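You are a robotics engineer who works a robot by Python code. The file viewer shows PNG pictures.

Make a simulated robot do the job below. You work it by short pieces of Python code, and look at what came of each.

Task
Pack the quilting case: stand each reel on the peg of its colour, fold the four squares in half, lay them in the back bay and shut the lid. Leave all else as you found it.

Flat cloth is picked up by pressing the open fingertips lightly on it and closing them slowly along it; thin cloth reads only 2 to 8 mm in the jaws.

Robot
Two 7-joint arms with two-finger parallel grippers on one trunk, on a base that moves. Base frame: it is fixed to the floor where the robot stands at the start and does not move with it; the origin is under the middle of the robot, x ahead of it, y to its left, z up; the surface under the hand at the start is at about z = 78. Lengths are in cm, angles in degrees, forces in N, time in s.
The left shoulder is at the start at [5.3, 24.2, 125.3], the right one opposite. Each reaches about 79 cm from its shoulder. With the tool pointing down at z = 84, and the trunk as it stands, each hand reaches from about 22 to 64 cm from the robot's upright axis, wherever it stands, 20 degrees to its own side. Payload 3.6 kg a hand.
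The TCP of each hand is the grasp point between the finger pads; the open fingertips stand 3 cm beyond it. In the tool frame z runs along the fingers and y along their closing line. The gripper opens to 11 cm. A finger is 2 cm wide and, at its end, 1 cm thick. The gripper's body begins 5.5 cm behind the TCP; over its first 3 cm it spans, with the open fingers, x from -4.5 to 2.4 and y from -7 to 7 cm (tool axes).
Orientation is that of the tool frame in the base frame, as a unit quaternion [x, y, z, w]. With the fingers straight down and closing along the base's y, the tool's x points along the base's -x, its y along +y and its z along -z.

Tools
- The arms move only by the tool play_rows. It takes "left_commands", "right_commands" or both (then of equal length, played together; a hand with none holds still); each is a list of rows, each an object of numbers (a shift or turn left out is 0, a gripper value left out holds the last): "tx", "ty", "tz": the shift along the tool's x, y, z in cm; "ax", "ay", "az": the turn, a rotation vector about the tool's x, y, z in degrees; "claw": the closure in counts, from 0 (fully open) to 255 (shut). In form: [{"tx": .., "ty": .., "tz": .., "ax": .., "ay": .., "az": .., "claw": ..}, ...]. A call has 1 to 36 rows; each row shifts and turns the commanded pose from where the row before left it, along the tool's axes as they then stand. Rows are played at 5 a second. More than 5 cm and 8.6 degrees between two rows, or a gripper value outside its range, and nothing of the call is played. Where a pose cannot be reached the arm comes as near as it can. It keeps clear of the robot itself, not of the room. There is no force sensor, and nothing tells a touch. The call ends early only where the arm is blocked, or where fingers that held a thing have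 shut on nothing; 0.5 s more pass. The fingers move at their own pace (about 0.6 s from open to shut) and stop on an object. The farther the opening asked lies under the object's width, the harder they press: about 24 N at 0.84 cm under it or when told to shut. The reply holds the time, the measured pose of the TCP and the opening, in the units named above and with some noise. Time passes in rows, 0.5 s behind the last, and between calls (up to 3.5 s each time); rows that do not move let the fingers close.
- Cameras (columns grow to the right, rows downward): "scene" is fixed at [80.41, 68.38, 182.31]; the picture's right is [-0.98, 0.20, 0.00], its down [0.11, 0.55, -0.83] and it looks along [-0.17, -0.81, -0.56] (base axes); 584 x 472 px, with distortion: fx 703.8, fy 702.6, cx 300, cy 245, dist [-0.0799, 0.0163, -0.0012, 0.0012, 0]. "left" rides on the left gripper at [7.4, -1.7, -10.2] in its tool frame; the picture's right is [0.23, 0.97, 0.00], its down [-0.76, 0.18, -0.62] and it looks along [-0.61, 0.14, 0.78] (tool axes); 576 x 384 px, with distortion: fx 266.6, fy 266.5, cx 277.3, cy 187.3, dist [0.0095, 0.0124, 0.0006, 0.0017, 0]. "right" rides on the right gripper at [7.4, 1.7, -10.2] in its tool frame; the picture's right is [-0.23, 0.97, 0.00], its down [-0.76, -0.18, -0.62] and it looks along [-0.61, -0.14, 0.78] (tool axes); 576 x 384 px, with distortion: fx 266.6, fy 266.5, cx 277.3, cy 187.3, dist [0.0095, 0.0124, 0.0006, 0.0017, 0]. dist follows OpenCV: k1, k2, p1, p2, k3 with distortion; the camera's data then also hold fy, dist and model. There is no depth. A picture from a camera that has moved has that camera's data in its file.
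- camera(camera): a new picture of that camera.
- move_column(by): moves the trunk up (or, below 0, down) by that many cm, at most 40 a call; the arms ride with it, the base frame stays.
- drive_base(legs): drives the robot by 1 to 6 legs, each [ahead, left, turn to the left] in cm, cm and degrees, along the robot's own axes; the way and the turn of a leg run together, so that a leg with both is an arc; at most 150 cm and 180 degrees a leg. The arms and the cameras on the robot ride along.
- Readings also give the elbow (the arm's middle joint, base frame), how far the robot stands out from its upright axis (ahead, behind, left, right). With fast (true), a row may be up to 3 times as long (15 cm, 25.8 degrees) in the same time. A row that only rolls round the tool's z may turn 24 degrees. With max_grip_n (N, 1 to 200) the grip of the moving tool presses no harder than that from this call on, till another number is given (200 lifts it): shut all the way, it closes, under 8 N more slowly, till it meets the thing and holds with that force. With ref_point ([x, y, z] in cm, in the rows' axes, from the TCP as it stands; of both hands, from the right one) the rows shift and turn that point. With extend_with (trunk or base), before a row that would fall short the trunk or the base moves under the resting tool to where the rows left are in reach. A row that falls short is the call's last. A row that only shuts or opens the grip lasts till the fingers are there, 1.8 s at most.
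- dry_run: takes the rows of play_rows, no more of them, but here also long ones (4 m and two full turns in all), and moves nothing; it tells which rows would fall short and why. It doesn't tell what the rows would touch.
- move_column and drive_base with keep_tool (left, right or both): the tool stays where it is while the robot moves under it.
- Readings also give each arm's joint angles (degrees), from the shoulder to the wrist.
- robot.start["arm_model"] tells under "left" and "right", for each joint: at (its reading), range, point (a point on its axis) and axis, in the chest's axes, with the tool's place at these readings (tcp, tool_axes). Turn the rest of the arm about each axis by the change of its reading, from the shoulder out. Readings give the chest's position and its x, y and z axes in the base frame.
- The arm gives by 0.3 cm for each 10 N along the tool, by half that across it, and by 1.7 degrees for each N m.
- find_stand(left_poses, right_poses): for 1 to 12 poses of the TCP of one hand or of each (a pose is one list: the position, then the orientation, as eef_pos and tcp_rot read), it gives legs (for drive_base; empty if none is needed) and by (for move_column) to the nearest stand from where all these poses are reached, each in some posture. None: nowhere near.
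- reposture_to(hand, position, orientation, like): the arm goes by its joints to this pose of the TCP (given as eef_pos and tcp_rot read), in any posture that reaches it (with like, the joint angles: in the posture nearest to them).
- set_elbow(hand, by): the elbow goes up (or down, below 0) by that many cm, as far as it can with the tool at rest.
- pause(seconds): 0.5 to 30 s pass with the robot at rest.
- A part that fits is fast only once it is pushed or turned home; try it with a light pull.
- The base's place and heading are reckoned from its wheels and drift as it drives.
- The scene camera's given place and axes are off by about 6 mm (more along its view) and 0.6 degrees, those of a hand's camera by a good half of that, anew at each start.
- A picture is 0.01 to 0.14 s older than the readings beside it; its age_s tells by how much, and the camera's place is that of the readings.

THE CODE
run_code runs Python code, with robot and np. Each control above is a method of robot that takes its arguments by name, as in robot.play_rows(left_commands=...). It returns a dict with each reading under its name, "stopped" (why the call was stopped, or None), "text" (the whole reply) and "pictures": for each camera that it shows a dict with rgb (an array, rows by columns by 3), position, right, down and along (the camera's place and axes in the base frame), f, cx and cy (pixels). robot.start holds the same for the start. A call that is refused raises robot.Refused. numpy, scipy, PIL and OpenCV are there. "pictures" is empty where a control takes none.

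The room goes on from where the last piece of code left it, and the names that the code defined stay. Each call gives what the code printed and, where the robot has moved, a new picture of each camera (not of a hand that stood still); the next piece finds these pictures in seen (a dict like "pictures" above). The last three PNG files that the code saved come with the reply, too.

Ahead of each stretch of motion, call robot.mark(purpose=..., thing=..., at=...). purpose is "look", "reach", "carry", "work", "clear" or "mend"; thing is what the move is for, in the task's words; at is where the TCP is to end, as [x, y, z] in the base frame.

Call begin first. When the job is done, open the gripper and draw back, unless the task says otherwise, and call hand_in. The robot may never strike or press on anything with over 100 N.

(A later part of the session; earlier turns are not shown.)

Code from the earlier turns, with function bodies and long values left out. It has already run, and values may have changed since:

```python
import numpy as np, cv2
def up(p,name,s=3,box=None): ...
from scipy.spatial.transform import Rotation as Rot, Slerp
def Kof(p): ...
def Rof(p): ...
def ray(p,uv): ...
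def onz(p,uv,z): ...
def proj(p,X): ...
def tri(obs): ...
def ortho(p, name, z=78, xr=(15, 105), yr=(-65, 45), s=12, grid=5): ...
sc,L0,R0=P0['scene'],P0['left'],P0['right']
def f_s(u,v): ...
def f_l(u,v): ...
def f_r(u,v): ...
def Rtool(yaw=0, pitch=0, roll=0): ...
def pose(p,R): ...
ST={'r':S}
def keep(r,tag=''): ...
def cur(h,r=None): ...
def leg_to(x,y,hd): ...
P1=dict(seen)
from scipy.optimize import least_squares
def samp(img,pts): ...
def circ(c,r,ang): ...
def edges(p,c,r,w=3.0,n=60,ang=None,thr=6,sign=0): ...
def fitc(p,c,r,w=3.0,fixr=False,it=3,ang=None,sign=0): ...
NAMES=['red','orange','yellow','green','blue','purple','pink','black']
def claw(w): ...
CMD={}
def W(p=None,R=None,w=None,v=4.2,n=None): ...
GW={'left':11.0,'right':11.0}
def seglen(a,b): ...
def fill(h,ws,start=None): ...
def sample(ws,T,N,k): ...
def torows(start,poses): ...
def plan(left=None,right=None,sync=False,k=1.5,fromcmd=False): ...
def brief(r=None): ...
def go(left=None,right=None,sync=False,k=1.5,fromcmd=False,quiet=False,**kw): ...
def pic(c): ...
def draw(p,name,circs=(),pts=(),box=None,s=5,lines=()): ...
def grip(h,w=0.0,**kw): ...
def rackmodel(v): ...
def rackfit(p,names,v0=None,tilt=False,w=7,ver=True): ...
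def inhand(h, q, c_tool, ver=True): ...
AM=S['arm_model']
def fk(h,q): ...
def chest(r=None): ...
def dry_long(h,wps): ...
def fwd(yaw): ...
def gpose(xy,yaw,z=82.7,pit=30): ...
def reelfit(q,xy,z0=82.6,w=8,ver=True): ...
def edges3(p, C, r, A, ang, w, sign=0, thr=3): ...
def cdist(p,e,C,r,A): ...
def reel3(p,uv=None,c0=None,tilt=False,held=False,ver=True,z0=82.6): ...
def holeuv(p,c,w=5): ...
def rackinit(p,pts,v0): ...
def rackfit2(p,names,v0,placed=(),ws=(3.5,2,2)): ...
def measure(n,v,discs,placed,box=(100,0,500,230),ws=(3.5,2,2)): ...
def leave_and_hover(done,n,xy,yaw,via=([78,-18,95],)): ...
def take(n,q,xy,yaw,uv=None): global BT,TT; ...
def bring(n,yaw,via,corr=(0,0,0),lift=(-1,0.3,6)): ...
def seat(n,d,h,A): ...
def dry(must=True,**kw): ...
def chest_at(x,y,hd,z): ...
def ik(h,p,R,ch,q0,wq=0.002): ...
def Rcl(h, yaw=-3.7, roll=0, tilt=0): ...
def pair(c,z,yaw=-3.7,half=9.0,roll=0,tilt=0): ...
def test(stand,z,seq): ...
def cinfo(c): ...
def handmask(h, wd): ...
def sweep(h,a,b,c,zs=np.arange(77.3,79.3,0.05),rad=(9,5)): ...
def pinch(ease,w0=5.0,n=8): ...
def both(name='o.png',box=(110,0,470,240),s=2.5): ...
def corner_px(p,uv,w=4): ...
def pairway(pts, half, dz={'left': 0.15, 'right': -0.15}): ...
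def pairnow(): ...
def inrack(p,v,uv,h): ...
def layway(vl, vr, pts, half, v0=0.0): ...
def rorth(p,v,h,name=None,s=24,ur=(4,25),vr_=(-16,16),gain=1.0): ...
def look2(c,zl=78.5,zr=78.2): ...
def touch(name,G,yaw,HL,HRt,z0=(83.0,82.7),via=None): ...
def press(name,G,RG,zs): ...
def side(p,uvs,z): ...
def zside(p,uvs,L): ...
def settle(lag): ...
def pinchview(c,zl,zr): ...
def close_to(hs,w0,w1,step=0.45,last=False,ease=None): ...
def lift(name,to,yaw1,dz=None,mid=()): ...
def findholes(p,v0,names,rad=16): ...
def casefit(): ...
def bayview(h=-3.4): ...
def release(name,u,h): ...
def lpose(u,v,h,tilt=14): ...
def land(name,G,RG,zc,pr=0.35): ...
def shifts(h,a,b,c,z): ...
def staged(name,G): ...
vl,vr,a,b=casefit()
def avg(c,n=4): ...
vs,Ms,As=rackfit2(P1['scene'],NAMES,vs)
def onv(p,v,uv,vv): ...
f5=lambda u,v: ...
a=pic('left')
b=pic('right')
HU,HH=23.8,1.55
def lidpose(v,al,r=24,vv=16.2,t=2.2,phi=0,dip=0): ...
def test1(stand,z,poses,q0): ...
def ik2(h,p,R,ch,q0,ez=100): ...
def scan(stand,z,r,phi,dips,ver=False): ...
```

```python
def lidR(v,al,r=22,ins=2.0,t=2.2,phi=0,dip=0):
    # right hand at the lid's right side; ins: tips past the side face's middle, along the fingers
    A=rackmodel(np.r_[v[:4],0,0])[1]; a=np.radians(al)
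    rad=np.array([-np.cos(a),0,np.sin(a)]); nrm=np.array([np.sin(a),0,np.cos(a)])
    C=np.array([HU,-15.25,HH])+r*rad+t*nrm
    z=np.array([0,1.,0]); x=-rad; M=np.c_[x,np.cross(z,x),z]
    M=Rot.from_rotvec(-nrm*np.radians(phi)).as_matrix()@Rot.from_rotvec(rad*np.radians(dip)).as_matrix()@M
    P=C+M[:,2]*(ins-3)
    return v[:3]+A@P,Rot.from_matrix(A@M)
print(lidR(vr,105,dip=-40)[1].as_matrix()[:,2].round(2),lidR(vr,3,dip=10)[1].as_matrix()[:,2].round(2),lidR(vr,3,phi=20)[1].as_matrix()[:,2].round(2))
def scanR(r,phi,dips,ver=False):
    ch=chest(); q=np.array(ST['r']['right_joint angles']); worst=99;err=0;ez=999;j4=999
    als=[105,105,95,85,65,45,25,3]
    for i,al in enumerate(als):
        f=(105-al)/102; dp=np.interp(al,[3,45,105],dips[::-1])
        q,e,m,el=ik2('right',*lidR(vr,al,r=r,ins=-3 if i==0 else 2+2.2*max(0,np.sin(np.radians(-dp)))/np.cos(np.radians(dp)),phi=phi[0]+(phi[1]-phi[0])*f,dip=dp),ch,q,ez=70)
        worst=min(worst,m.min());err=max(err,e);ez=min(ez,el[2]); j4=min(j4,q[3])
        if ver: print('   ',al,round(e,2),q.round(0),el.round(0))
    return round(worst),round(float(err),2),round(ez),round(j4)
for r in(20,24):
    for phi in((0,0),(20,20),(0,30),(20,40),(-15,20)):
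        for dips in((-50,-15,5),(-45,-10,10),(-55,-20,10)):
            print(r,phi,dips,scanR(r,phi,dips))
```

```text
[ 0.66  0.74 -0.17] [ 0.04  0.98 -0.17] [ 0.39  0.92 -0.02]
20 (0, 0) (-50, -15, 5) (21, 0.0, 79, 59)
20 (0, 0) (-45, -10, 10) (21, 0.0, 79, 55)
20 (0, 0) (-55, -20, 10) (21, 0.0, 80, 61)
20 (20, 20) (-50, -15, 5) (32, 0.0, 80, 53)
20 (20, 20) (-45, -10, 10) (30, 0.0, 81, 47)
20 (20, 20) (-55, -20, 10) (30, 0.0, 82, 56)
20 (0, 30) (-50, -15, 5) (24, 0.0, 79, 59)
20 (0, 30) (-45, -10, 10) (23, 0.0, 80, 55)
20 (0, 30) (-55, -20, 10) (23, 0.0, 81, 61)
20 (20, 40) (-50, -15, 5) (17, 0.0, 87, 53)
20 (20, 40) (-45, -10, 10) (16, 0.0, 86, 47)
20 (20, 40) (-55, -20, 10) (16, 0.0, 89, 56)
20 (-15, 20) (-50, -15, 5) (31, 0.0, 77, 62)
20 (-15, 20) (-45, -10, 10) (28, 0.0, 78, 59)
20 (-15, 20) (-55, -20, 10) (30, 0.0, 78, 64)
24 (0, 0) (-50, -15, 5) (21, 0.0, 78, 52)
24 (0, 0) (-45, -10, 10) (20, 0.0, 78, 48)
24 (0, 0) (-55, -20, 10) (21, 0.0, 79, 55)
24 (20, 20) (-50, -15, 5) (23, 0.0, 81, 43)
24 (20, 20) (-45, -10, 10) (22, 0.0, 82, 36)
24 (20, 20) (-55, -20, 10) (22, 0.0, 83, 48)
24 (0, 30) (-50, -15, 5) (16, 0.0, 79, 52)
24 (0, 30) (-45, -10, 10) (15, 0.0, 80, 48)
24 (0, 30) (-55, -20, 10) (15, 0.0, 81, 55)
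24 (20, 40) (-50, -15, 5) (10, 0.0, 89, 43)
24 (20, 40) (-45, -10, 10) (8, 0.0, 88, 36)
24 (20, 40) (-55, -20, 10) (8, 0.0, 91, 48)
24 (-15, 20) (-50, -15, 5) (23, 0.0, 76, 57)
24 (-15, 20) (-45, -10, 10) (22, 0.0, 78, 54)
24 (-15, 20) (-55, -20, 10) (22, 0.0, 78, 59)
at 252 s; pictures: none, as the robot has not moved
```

```python
def boxpts(x,y,z,d=0.35):
    g=[np.linspace(a,b,max(2,int(np.ceil((b-a)/d))+1)) for a,b in(x,y,z)]; P=np.stack(np.meshgrid(*g,indexing='ij'),-1).reshape(-1,3)
    m=np.zeros(len(P),bool)
    for i,(a,b) in enumerate((x,y,z)): m|=(np.abs(P[:,i]-a)<1e-6)|(np.abs(P[:,i]-b)<1e-6)
    return P[m]
def handpts(w,h='right'):
    o={}
    for s,n in((1,'f+'),(-1,'f-')):
        o[n]=np.r_[boxpts((-1,1),sorted((s*w/2,s*(w/2+1))),(1,3),0.2),boxpts((-1,1),sorted((s*w/2,s*(w/2+1.7))),(-5.5,1),0.2)]
    cy=1.7 if h=='right' else -1.7
    o['body']=np.r_[boxpts((-2.5,2.5),(-5.6,5.6),(-11,-5.5),0.7),boxpts((-4.5,-2.4),(-3,3),(-11,-5.5),0.7),boxpts((5.4,9.8),(cy-2,cy+2),(-13,-8.2),0.7),boxpts((-4.8,4.8),(-4.8,4.8),(-23,-11),1.0)]
    return o
def sdbox(P,b):
    b=np.array(b); d=np.abs(P-b.mean(1))-(b[:,1]-b[:,0])/2; return np.linalg.norm(np.maximum(d,0),axis=1)+np.minimum(d.max(1),0)
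LIDB=[[(0.1,30.2),(-15.25,15.25),(3.6,4.35)],[(0.1,30.2),(-15.25,-14.55),(0.0,4.35)],[(0.1,30.2),(14.55,15.25),(0.0,4.35)],[(29.5,30.2),(-15.25,15.25),(0,4.35)],[(0.1,0.8),(-15.25,15.25),(0,4.35)]]
CASEB=[[(-6.5,23.6),(-15.25,-14.55),(-4.8,1.45)],[(-6.5,23.6),(14.55,15.25),(-4.8,1.45)],[(-6.5,23.6),(-15.25,15.25),(-4.8,0.0)],[(-4.6,4.6),(-11.95,11.95),(0,4.65)],[(-30,40),(-16,70),(-9,-4.8)]]
def clear(p,R,w,al,v,h='right'):
    A=rackmodel(np.r_[v[:4],0,0])[1]; a=np.radians(al); B=np.array([[-np.cos(a),0,np.sin(a)],[0,1,0],[np.sin(a),0,np.cos(a)]]); o={}
    for n,P in handpts(w,h).items():
        Q=(p+R.apply(P)-v[:3])@A; Lq=(Q-[HU,0,HH])@B.T
        o[n]=(round(float(min(sdbox(Lq,b).min() for b in LIDB)),2),round(float(min(sdbox(Q,b).min() for b in CASEB)),2))
    return o
def arc(al,v,back=0,dt=0,dal=0):
    dp=np.interp(al,[3,20,50,105],[6,2,-14,-45]); ph=np.interp(al,[3,105],[18,10]); s=np.radians(max(0,-dp))
    ins=2.0+2.2*np.sin(s)-back; t=2.2+dt-0.3*np.tan(s)
    w=4.35*np.cos(np.radians(dp))+(0.7*np.sin(s) if dp<0 else 2.3*np.sin(np.radians(dp)))+1.2
    p,R=lidR(v,al+dal,r=22,ins=ins,t=t,phi=ph,dip=dp); return p,R,w
for al in(105,95,85,70,50,35,20,10,5,3.5,3):
    p,R,w=arc(al,vr); print(al,p.round(1),round(w,2),clear(p,R,w,al,vr))
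p,R,w=arc(105,vr,back=6.5)
kw=dict(right=[W([77,-58,101],Slerp([0,1],Rot.concatenate([cur('right')[1],R]))(0.55),4),W(p,R,6.5)],left=[W([70,-24,98],None,2),W([52,-5,99],Rcl('left',-3,20,0),8)])
pl=dry(**kw)
for h in pl:
    print(h,[min(min(x) for x in clear(*ps,105,vr,h).values()) for ps in pl[h]['poses']])
```

```text
105 [ 93.5 -56.2 105.1] 4.77 {'f+': (0.42, 20.7), 'f-': (0.53, 21.82), 'body': (3.03, 14.77)}
95 [ 89.7 -56.1 106.2] 5.01 {'f+': (0.42, 20.62), 'f-': (0.53, 21.81), 'body': (3.17, 14.68)}
85 [ 85.8 -56.  106.6] 5.21 {'f+': (0.43, 20.43), 'f-': (0.54, 21.75), 'body': (3.35, 14.41)}
70 [ 79.9 -56.  105.9] 5.43 {'f+': (0.45, 18.59), 'f-': (0.55, 21.53), 'body': (3.7, 13.85)}
50 [ 72.9 -56.  102.7] 5.59 {'f+': (0.5, 12.31), 'f-': (0.58, 19.14), 'body': (4.21, 12.9)}
35 [ 68.5 -56.1  99. ] 5.6 {'f+': (0.54, 7.61), 'f-': (0.61, 14.09), 'body': (4.64, 10.78)}
20 [ 65.4 -56.2  94.2] 5.63 {'f+': (0.61, 2.95), 'f-': (0.59, 8.84), 'body': (4.87, 8.32)}
10 [ 64.  -56.1  90.6] 5.71 {'f+': (0.64, 1.3), 'f-': (0.55, 5.47), 'body': (4.71, 6.12)}
5 [ 63.5 -56.1  88.7] 5.75 {'f+': (0.66, 0.1), 'f-': (0.52, 3.78), 'body': (4.63, 5.6)}
3.5 [ 63.4 -56.1  88.2] 5.76 {'f+': (0.67, -0.32), 'f-': (0.51, 3.22), 'body': (4.6, 5.34)}
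3 [ 63.4 -56.1  88. ] 5.77 {'f+': (0.67, -0.33), 'f-': (0.51, 3.03), 'body': (4.6, 5.27)}
13 rows: every row is in reach
left [6.19, 6.17, 7.41, 9.37, 11.41, 13.63, 15.69, 17.38, 17.58, 17.68, 17.68, 17.68, 17.68]
right [6.51, 7.39, 8.44, 9.56, 9.89, 9.01, 8.05, 6.43, 4.69, 3.61, 3.24, 3.15, 2.48]
at 252 s; pictures: scene
```

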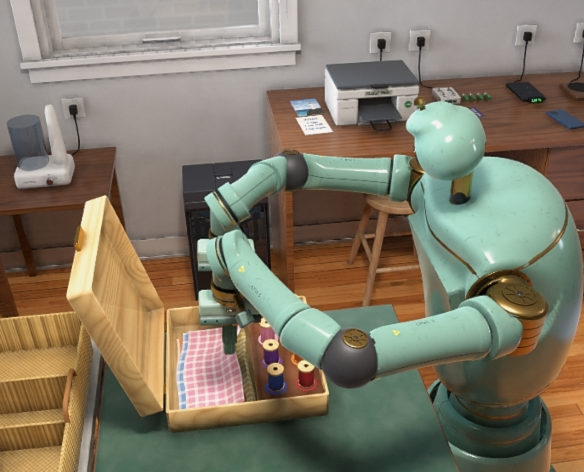

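```python
robot.mark(purpose='reach',thing='lid',at=list(arc(105,vr)[0]))
go(**kw); brief()
def lidlines(v,al):
    A=rackmodel(np.r_[v[:4],0,0])[1]; a=np.radians(al); B=np.array([[-np.cos(a),0,np.sin(a)],[0,1,0],[np.sin(a),0,np.cos(a)]])
    f=lambda P:v[:3]+(np.array([HU,0,HH])+np.array(P)@B)@A.T; L=[]
    rs=np.linspace(0.1,30.2,30)
    for vv,t in((-15.25,0.0),(-14.55,0.0),(-15.25,4.35),(15.25,0),(15.25,4.35)): L.append(f([(r,vv,t) for r in rs]))
    for t in(0,4.35): L.append(f([(30.2,x,t) for x in np.linspace(-15.25,15.25,30)]))
    return L
def drawlid(p,v,al,name,box=None,s=3):
    L=[]
    for l in lidlines(v,al):
        u=proj(p,l); m=(np.abs(u)<2000).all(1)
        if m.sum()>1: L.append(l[m])
    draw(p,name,lines=L,box=box,s=s)
q=pic('right'); drawlid(q,vr,105,'r.png',(0,0,576,270))
```

```text
left err [ 0.12  0.1  -0.03] 0.52 w 7.97
right err [ 0.14  0.05 -0.1 ] 0.41 w 6.32
left [52.12, -4.9, 98.97] [0.713, 0.678, -0.13, 0.118] w 7.97 q [116.4, 91.2, -74.3, 125.0, 163.4, -121.7, -7.7] elb [30.01, 16.31, 106.0]
right [89.15, -60.44, 106.96] [-0.278, 0.757, 0.244, 0.538] w 6.32 q [90.6, 30.4, -38.5, 67.0, 105.0, -64.4, -6.6] elb [51.11, -78.6, 99.3]
t 254.6 base [13.04, -38.84, -2.6] chest [23.67, -38.93, 105.46] [-16.8, 59.5]
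at 255 s; pictures: scene, right, left, r.png
```

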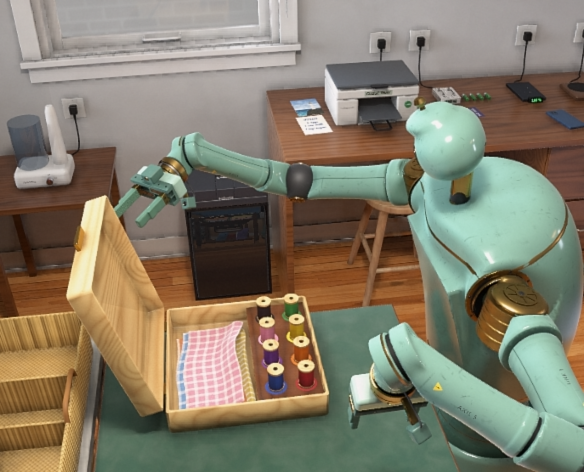

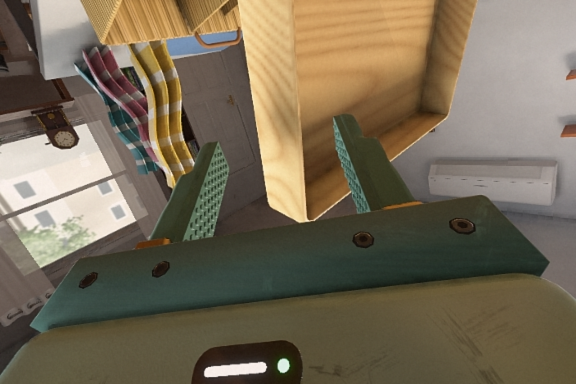

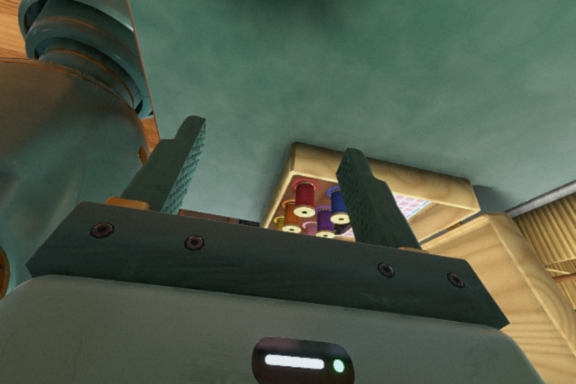

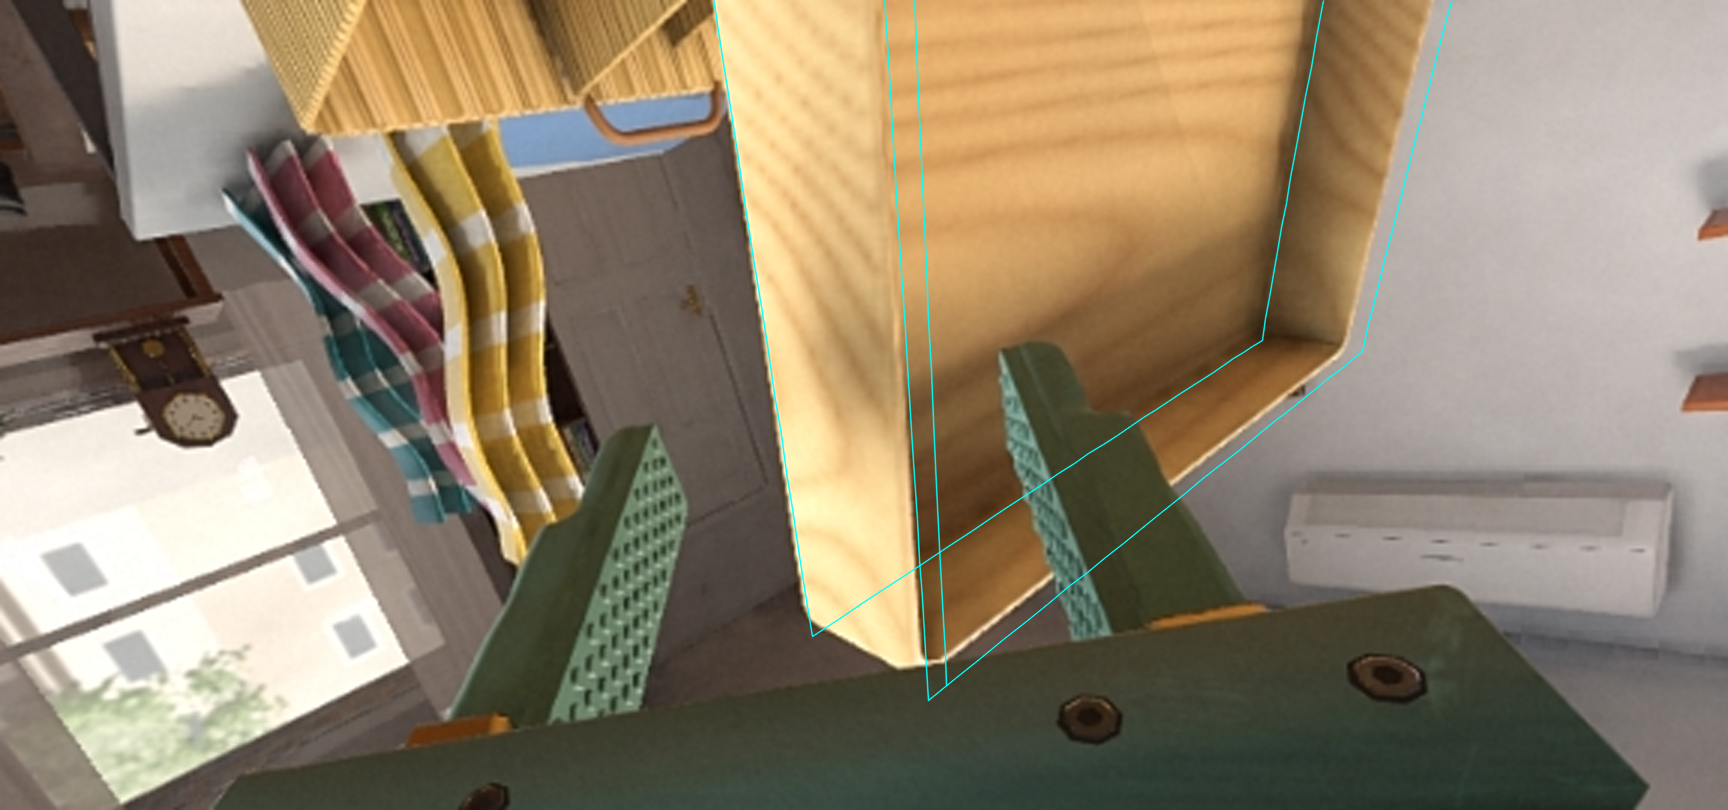

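```python
up(avg('scene'),'s1.png',7,(150,280,340,440))
def aw(al,v=2.6,dw=-0.2,dt=0.15,**k):
    p,R,w=arc(al,vr,dt=dt,**k); return W(p,R,w+dw,v=v)
ws=[aw(105,v=2,dw=1.3),aw(105,v=2)]; ws[1]['n']=2
ws+=[aw(al,v=1.3 if al>95 else 2.0) for al in range(100,59,-5)]
dry(right=ws+[aw(al,v=2.0) for al in range(55,4,-5)])
robot.mark(purpose='work',thing='lid',at=list(ws[-1]['p']))
go(right=ws,k=1.0); brief()
q=pic('right'); drawlid(q,vr,60,'r.png',(0,0,576,270)); drawlid(pic('scene'),vs,60,'s.png',(100,140,400,440),s=4)
```

```text
27 rows: every row is in reach
right err [-0.02  0.05 -0.05] 0.24 w 5.35
left [52.11, -4.89, 98.97] [0.713, 0.678, -0.13, 0.118] w 7.97 q [116.4, 91.2, -74.3, 124.9, 163.5, -121.7, -7.7] elb [30.01, 16.31, 106.0]
right [76.37, -55.94, 104.64] [-0.533, 0.476, 0.186, 0.675] w 5.35 q [64.1, 33.3, -20.2, 96.0, 120.1, -63.2, -54.8] elb [45.09, -80.41, 88.8]
t 258.2 base [13.04, -38.84, -2.6] chest [23.66, -38.92, 105.46] [-16.8, 59.5]
at 258 s; pictures: scene, right, s1.png, r.png, s.png
```

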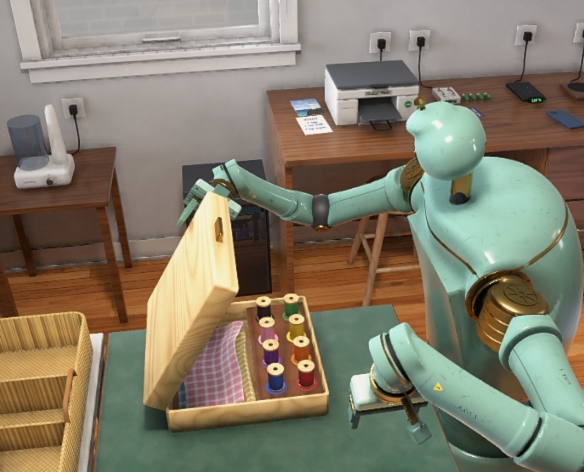

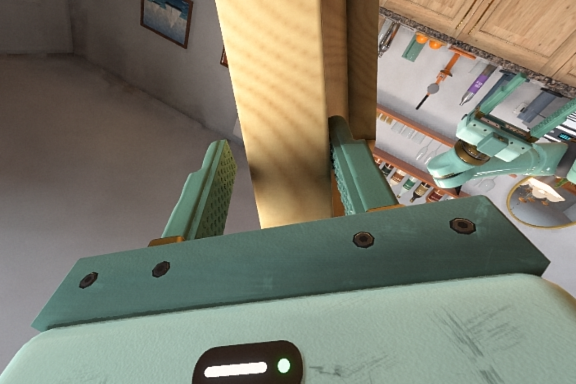

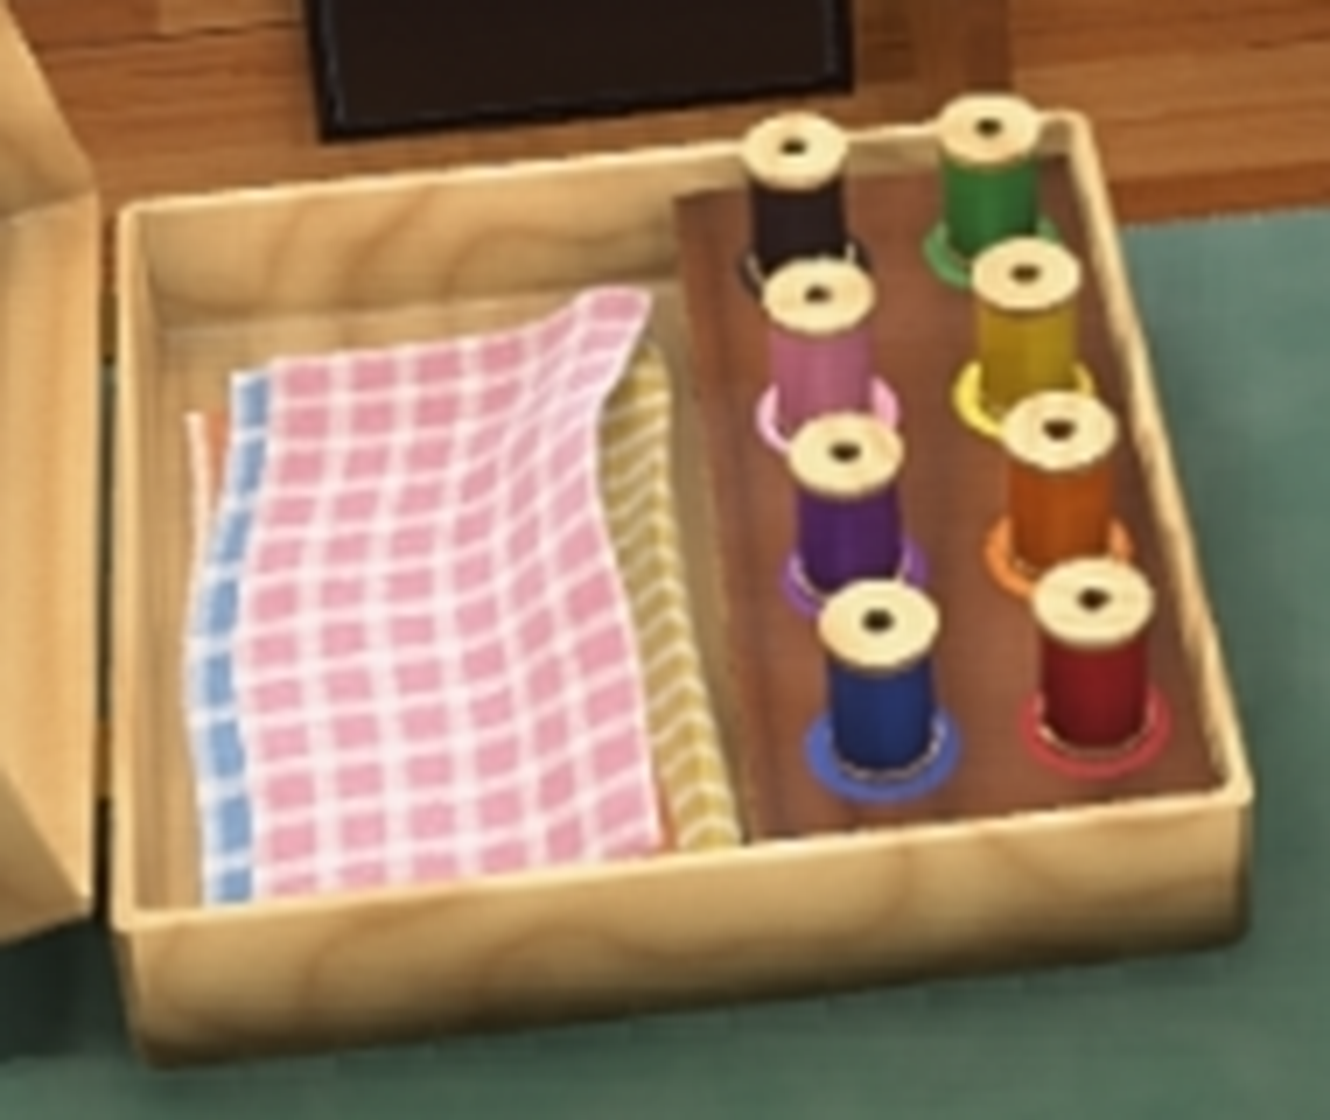

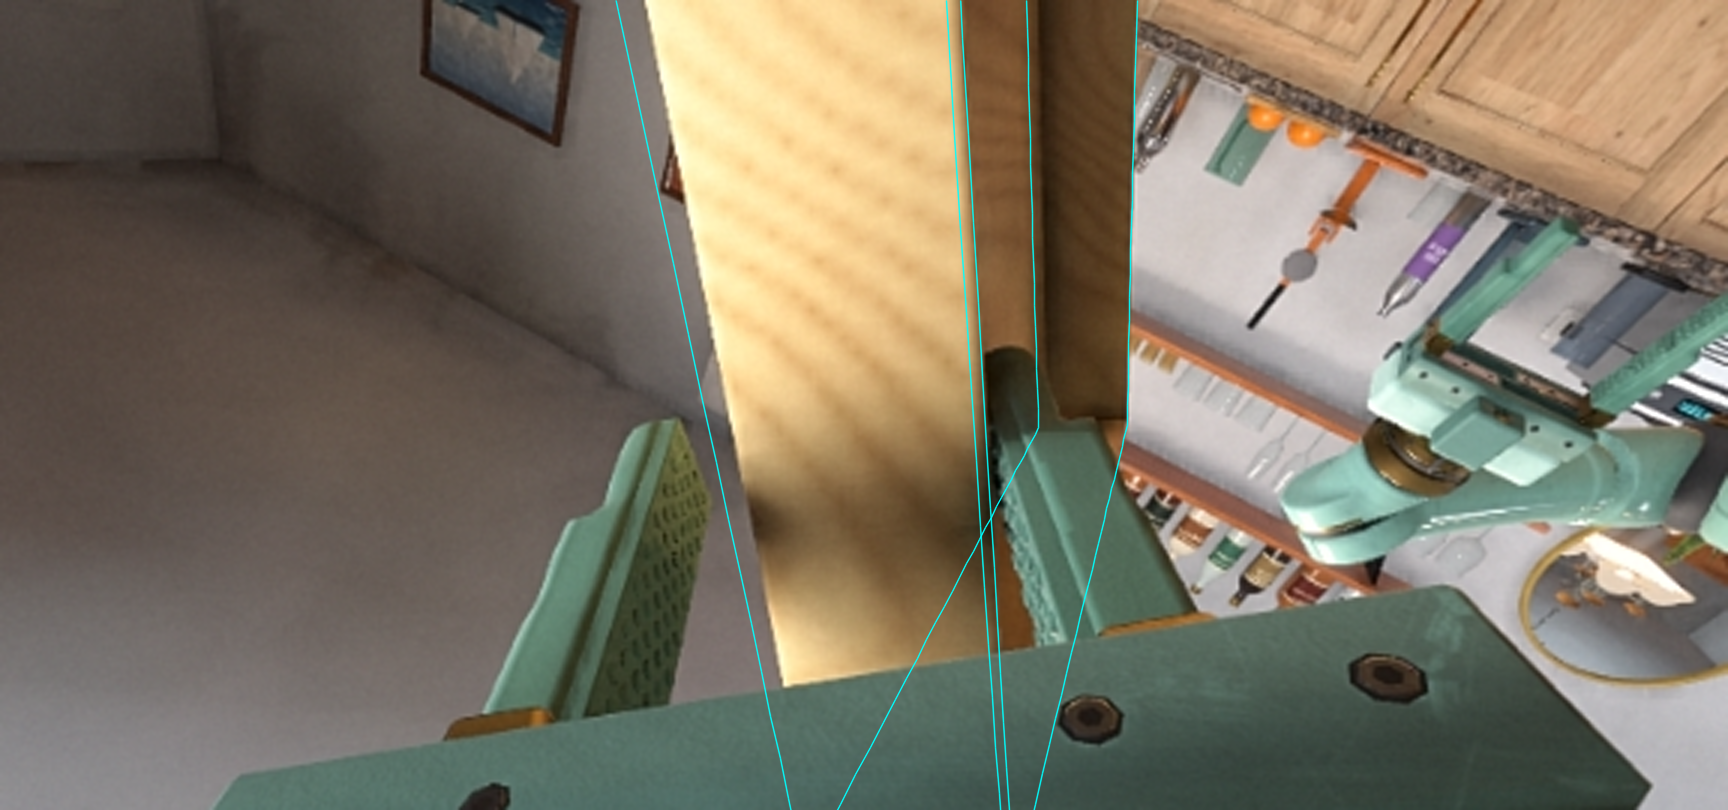

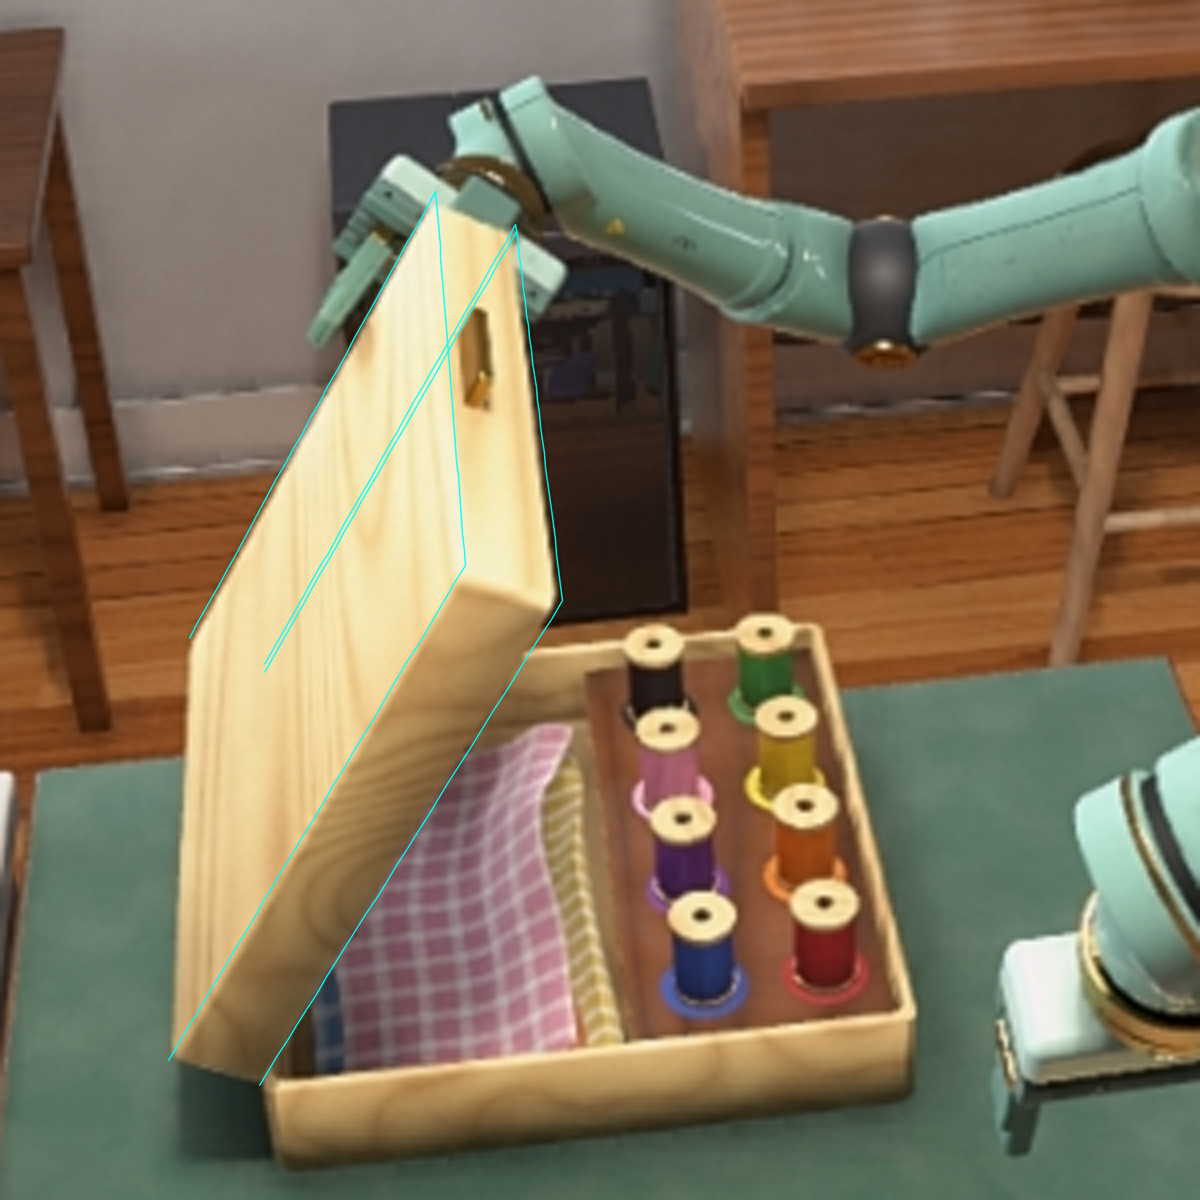

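```python
ws=[aw(al,v=2.0) for al in range(55,14,-5)]+[aw(10,v=1.3),aw(7,v=0.8),aw(5.2,v=0.5)]
dry(right=ws)
robot.mark(purpose='work',thing='lid',at=list(ws[-1]['p']))
go(right=ws,k=1.0); brief()
q=pic('right'); up(q,'r.png',4,(150,0,480,240)); up(pic('scene'),'s.png',6,(150,250,360,440))
print(clear(*cur('right'),GW['right'],4,vr))
```

```text
15 rows: every row is in reach
right err [-0.01 -0.14  0.01] 0.35 w 5.36
left [52.13, -4.91, 98.97] [0.713, 0.678, -0.13, 0.118] w 7.97 q [116.4, 91.2, -74.3, 124.9, 163.4, -121.7, -7.7] elb [30.01, 16.31, 106.0]
right [63.53, -56.24, 88.98] [0.734, -0.161, 0.086, -0.655] w 5.36 q [27.4, 30.2, -3.1, 115.8, 121.2, -76.6, -114.8] elb [31.52, -79.1, 78.9]
t 261.4 base [13.04, -38.84, -2.6] chest [23.68, -38.93, 105.45] [-16.8, 59.5]
{'f+': (-0.05, 0.29), 'f-': (0.99, 3.93), 'body': (4.84, 5.88)}
at 261 s; pictures: scene, right, r.png, s.png
```

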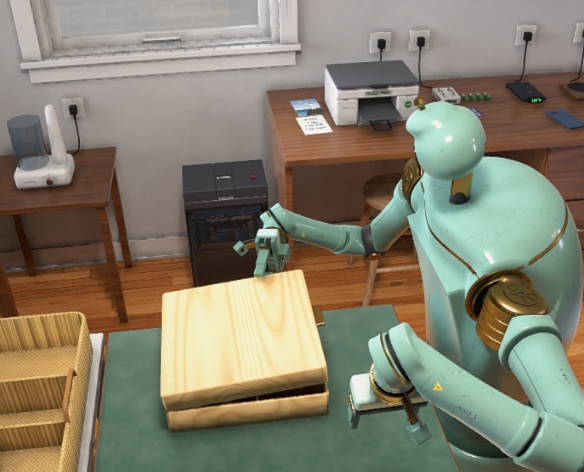

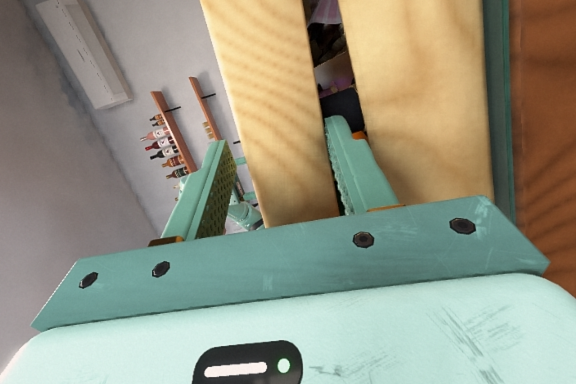

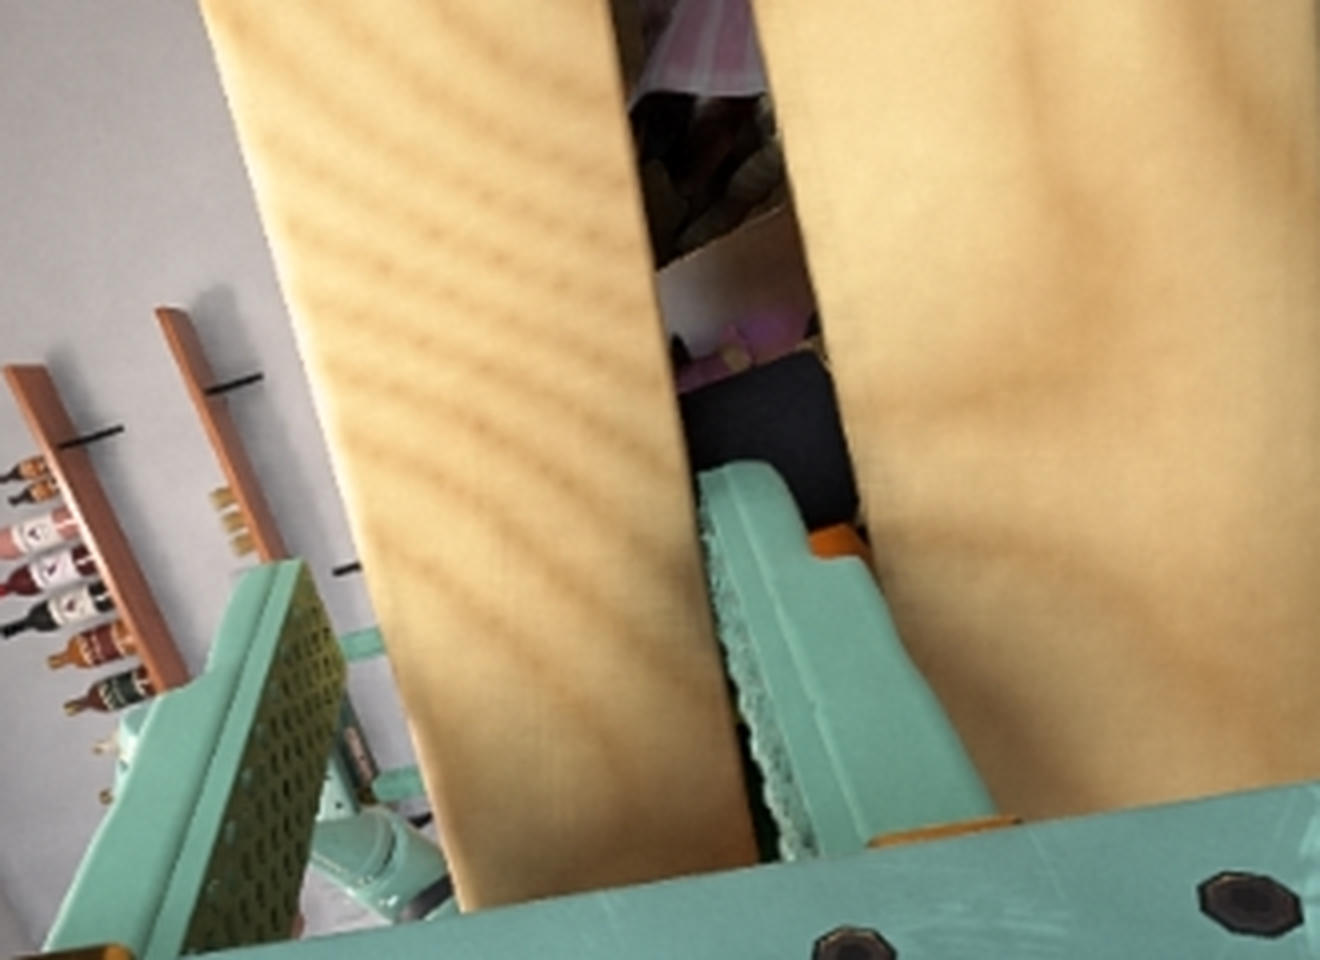

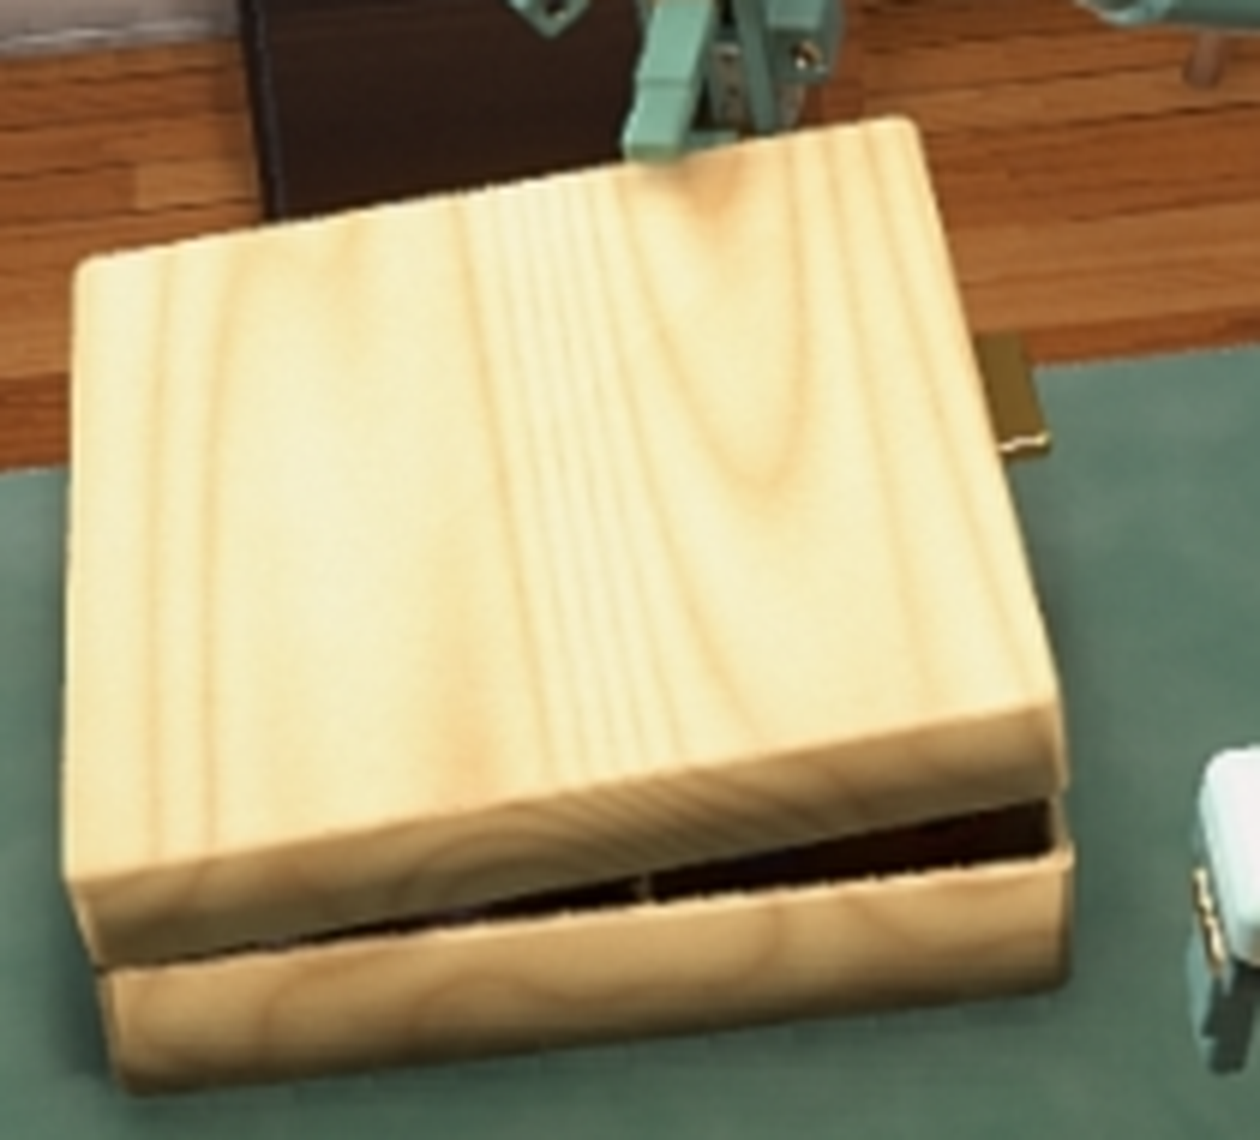

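```python
p,R=cur('right'); print(p, R.as_matrix())
s=pic('scene'); up(s,'s.png',4,(150,250,360,440))
r=pic('right'); up(r,'r.png',2)
```

```text
[ 63.53 -56.24  88.98] [[ 0.93343908 -0.12355234  0.33678821]
 [-0.34862521 -0.09110597  0.93282376]
 [-0.08456914 -0.98814701 -0.12811533]]
at 261 s; pictures: s.png, r.png
```

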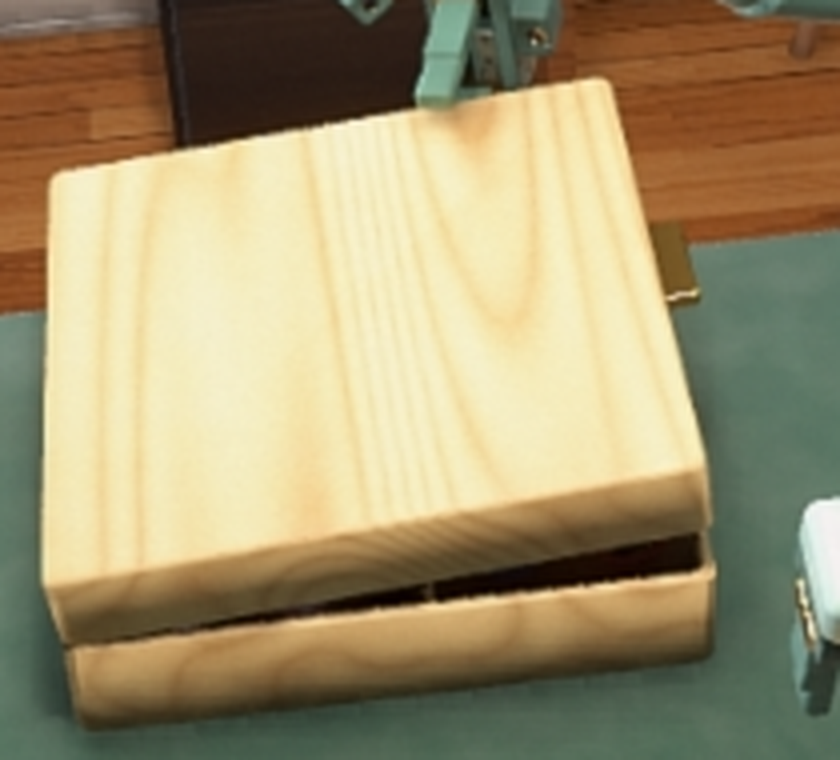

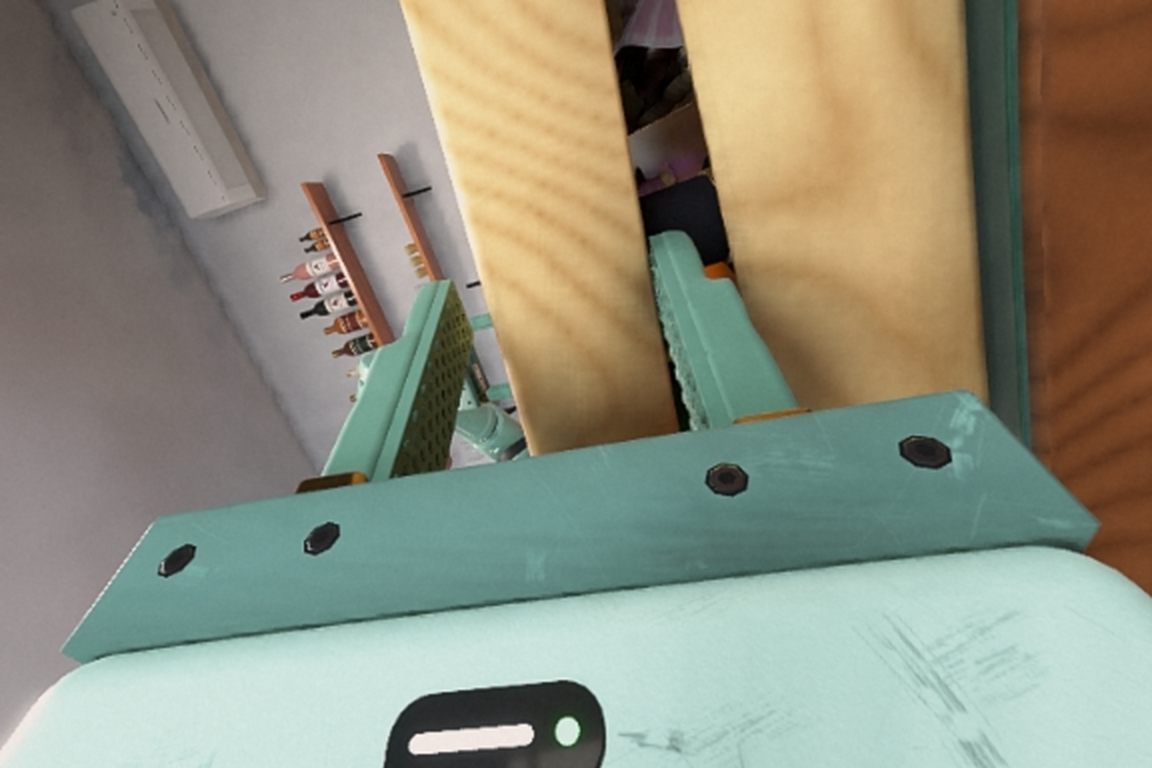

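```python
p0,R0=CMD['right']; print(p0, GW['right'])
zh=R0.as_matrix()[:,2].copy(); zh[2]=0; zh/=np.linalg.norm(zh)
for b,dz in [(0,0),(0.5,-0.15),(1.0,-0.35),(1.5,-0.45),(2.0,-0.5),(2.5,-0.5),(3.2,-0.5),(6,0)]:
    q=p0-zh*b+[0,0,dz]
    print(b,dz,clear(q,R0,GW['right'],4.0,vr))
```

```text
[ 63.54407988 -56.096116    88.96798154] 5.549841754689346
0 0 {'f+': (-0.05, 0.14), 'f-': (1.0, 3.9), 'body': (4.7, 5.71)}
0.5 -0.15 {'f+': (0.14, 0.23), 'f-': (0.84, 3.9), 'body': (5.16, 6.07)}
1.0 -0.35 {'f+': (0.4, 0.02), 'f-': (0.63, 3.91), 'body': (5.61, 6.44)}
1.5 -0.45 {'f+': (0.55, -0.01), 'f-': (0.52, 4.07), 'body': (6.08, 6.85)}
2.0 -0.5 {'f+': (0.67, 0.07), 'f-': (0.46, 4.31), 'body': (6.55, 7.29)}
2.5 -0.5 {'f+': (0.81, 0.53), 'f-': (0.48, 4.63), 'body': (7.02, 7.75)}
3.2 -0.5 {'f+': (1.31, 1.2), 'f-': (0.76, 5.12), 'body': (7.69, 8.39)}
6 0 {'f+': (3.79, 3.91), 'f-': (3.4, 7.6), 'body': (10.39, 11.11)}
at 261 s; pictures: none, as the robot has not moved
```

```python
end=p0-zh*8+[0,0,1.0]
robot.mark(purpose='work',thing='lid',at=[float(x) for x in (p0-zh*3.2+[0,0,-0.35])])
path=[W(p0-zh*0.6+[0,0,-0.15],R0,v=0.7),W(p0-zh*1.3+[0,0,-0.32],R0,v=0.7),W(p0-zh*3.2+[0,0,-0.35],R0,v=0.7),W(end,R0,8.0,v=2.5)]
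dry(right=path,fromcmd=True)
go(right=path,fromcmd=True)
s=pic('scene'); up(s,'s.png',4,(150,250,360,440))
r=pic('right'); up(r,'r.png',2)
```

```text
9 rows: every row is in reach
right err [ 0.03 -0.1   0.13] 0.37 w 8.03
at 264 s; pictures: scene, right, s.png, r.png
```

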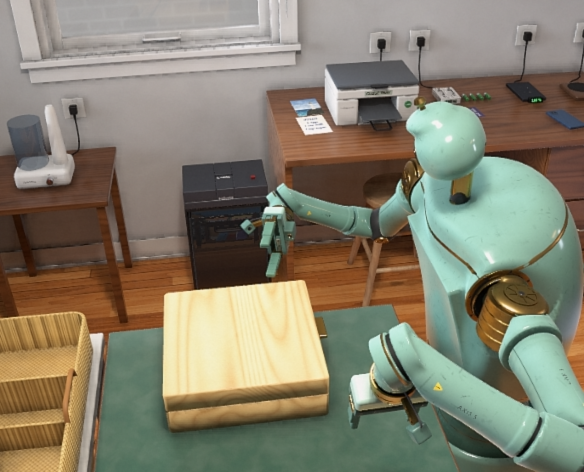

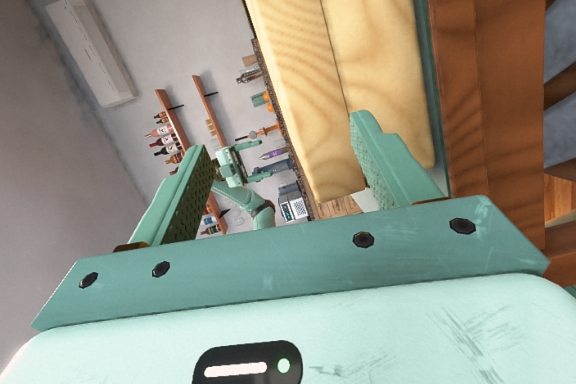

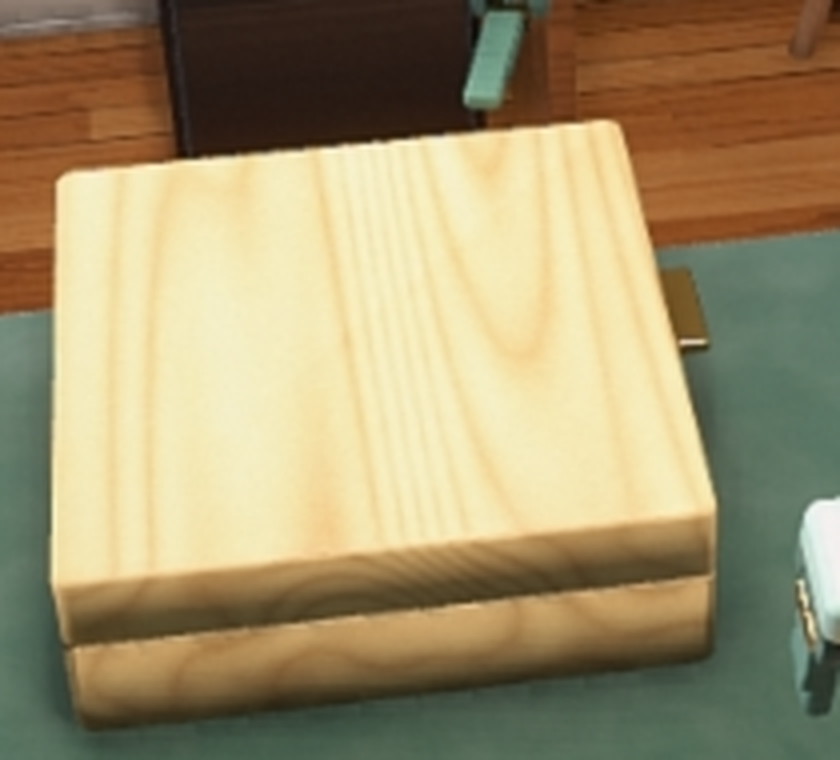

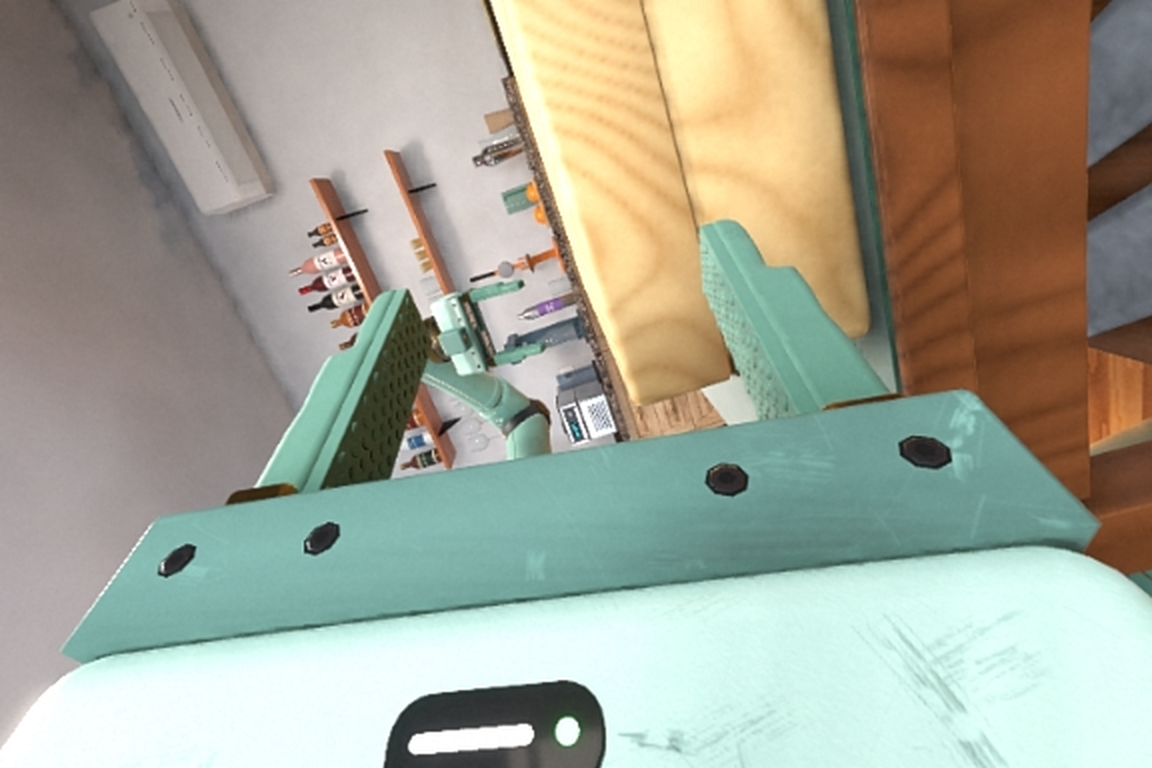

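```python
p1,R1=CMD['right']
tgt=p1+[-6,-2,9]
robot.mark(purpose='clear',thing='lid',at=[float(x) for x in tgt])
dry(right=[W(tgt,R1,11.0,v=3.5)],left=[W(CMD['left'][0],CMD['left'][1],11.0,n=3)],fromcmd=True)
go(right=[W(tgt,R1,11.0,v=3.5)],left=[W(CMD['left'][0],CMD['left'][1],11.0,n=3)],fromcmd=True)
s=pic('scene'); up(s,'s.png',2)
up(robot.start['pictures']['scene'],'s0.png',2)
brief()
```

```text
5 rows: every row is in reach
left err [0.12 0.04 0.03] 0.4 w 10.96
right err [-0.01 -0.08  0.08] 0.61 w 11.0
left [52.12, -4.96, 99.03] [0.713, 0.679, -0.129, 0.12] w 10.96 q [116.4, 91.3, -74.2, 125.1, 163.2, -121.3, -8.0] elb [30.01, 16.31, 106.0]
right [54.8, -65.69, 99.05] [0.734, -0.165, 0.087, -0.653] w 11.0 q [13.4, 48.8, 24.4, 128.5, 145.8, -79.5, -106.2] elb [24.8, -87.51, 85.11]
t 264.9 base [13.04, -38.84, -2.6] chest [23.66, -38.92, 105.46] [-16.8, 59.5]
at 265 s; pictures: scene, right, left, s.png, s0.png
```

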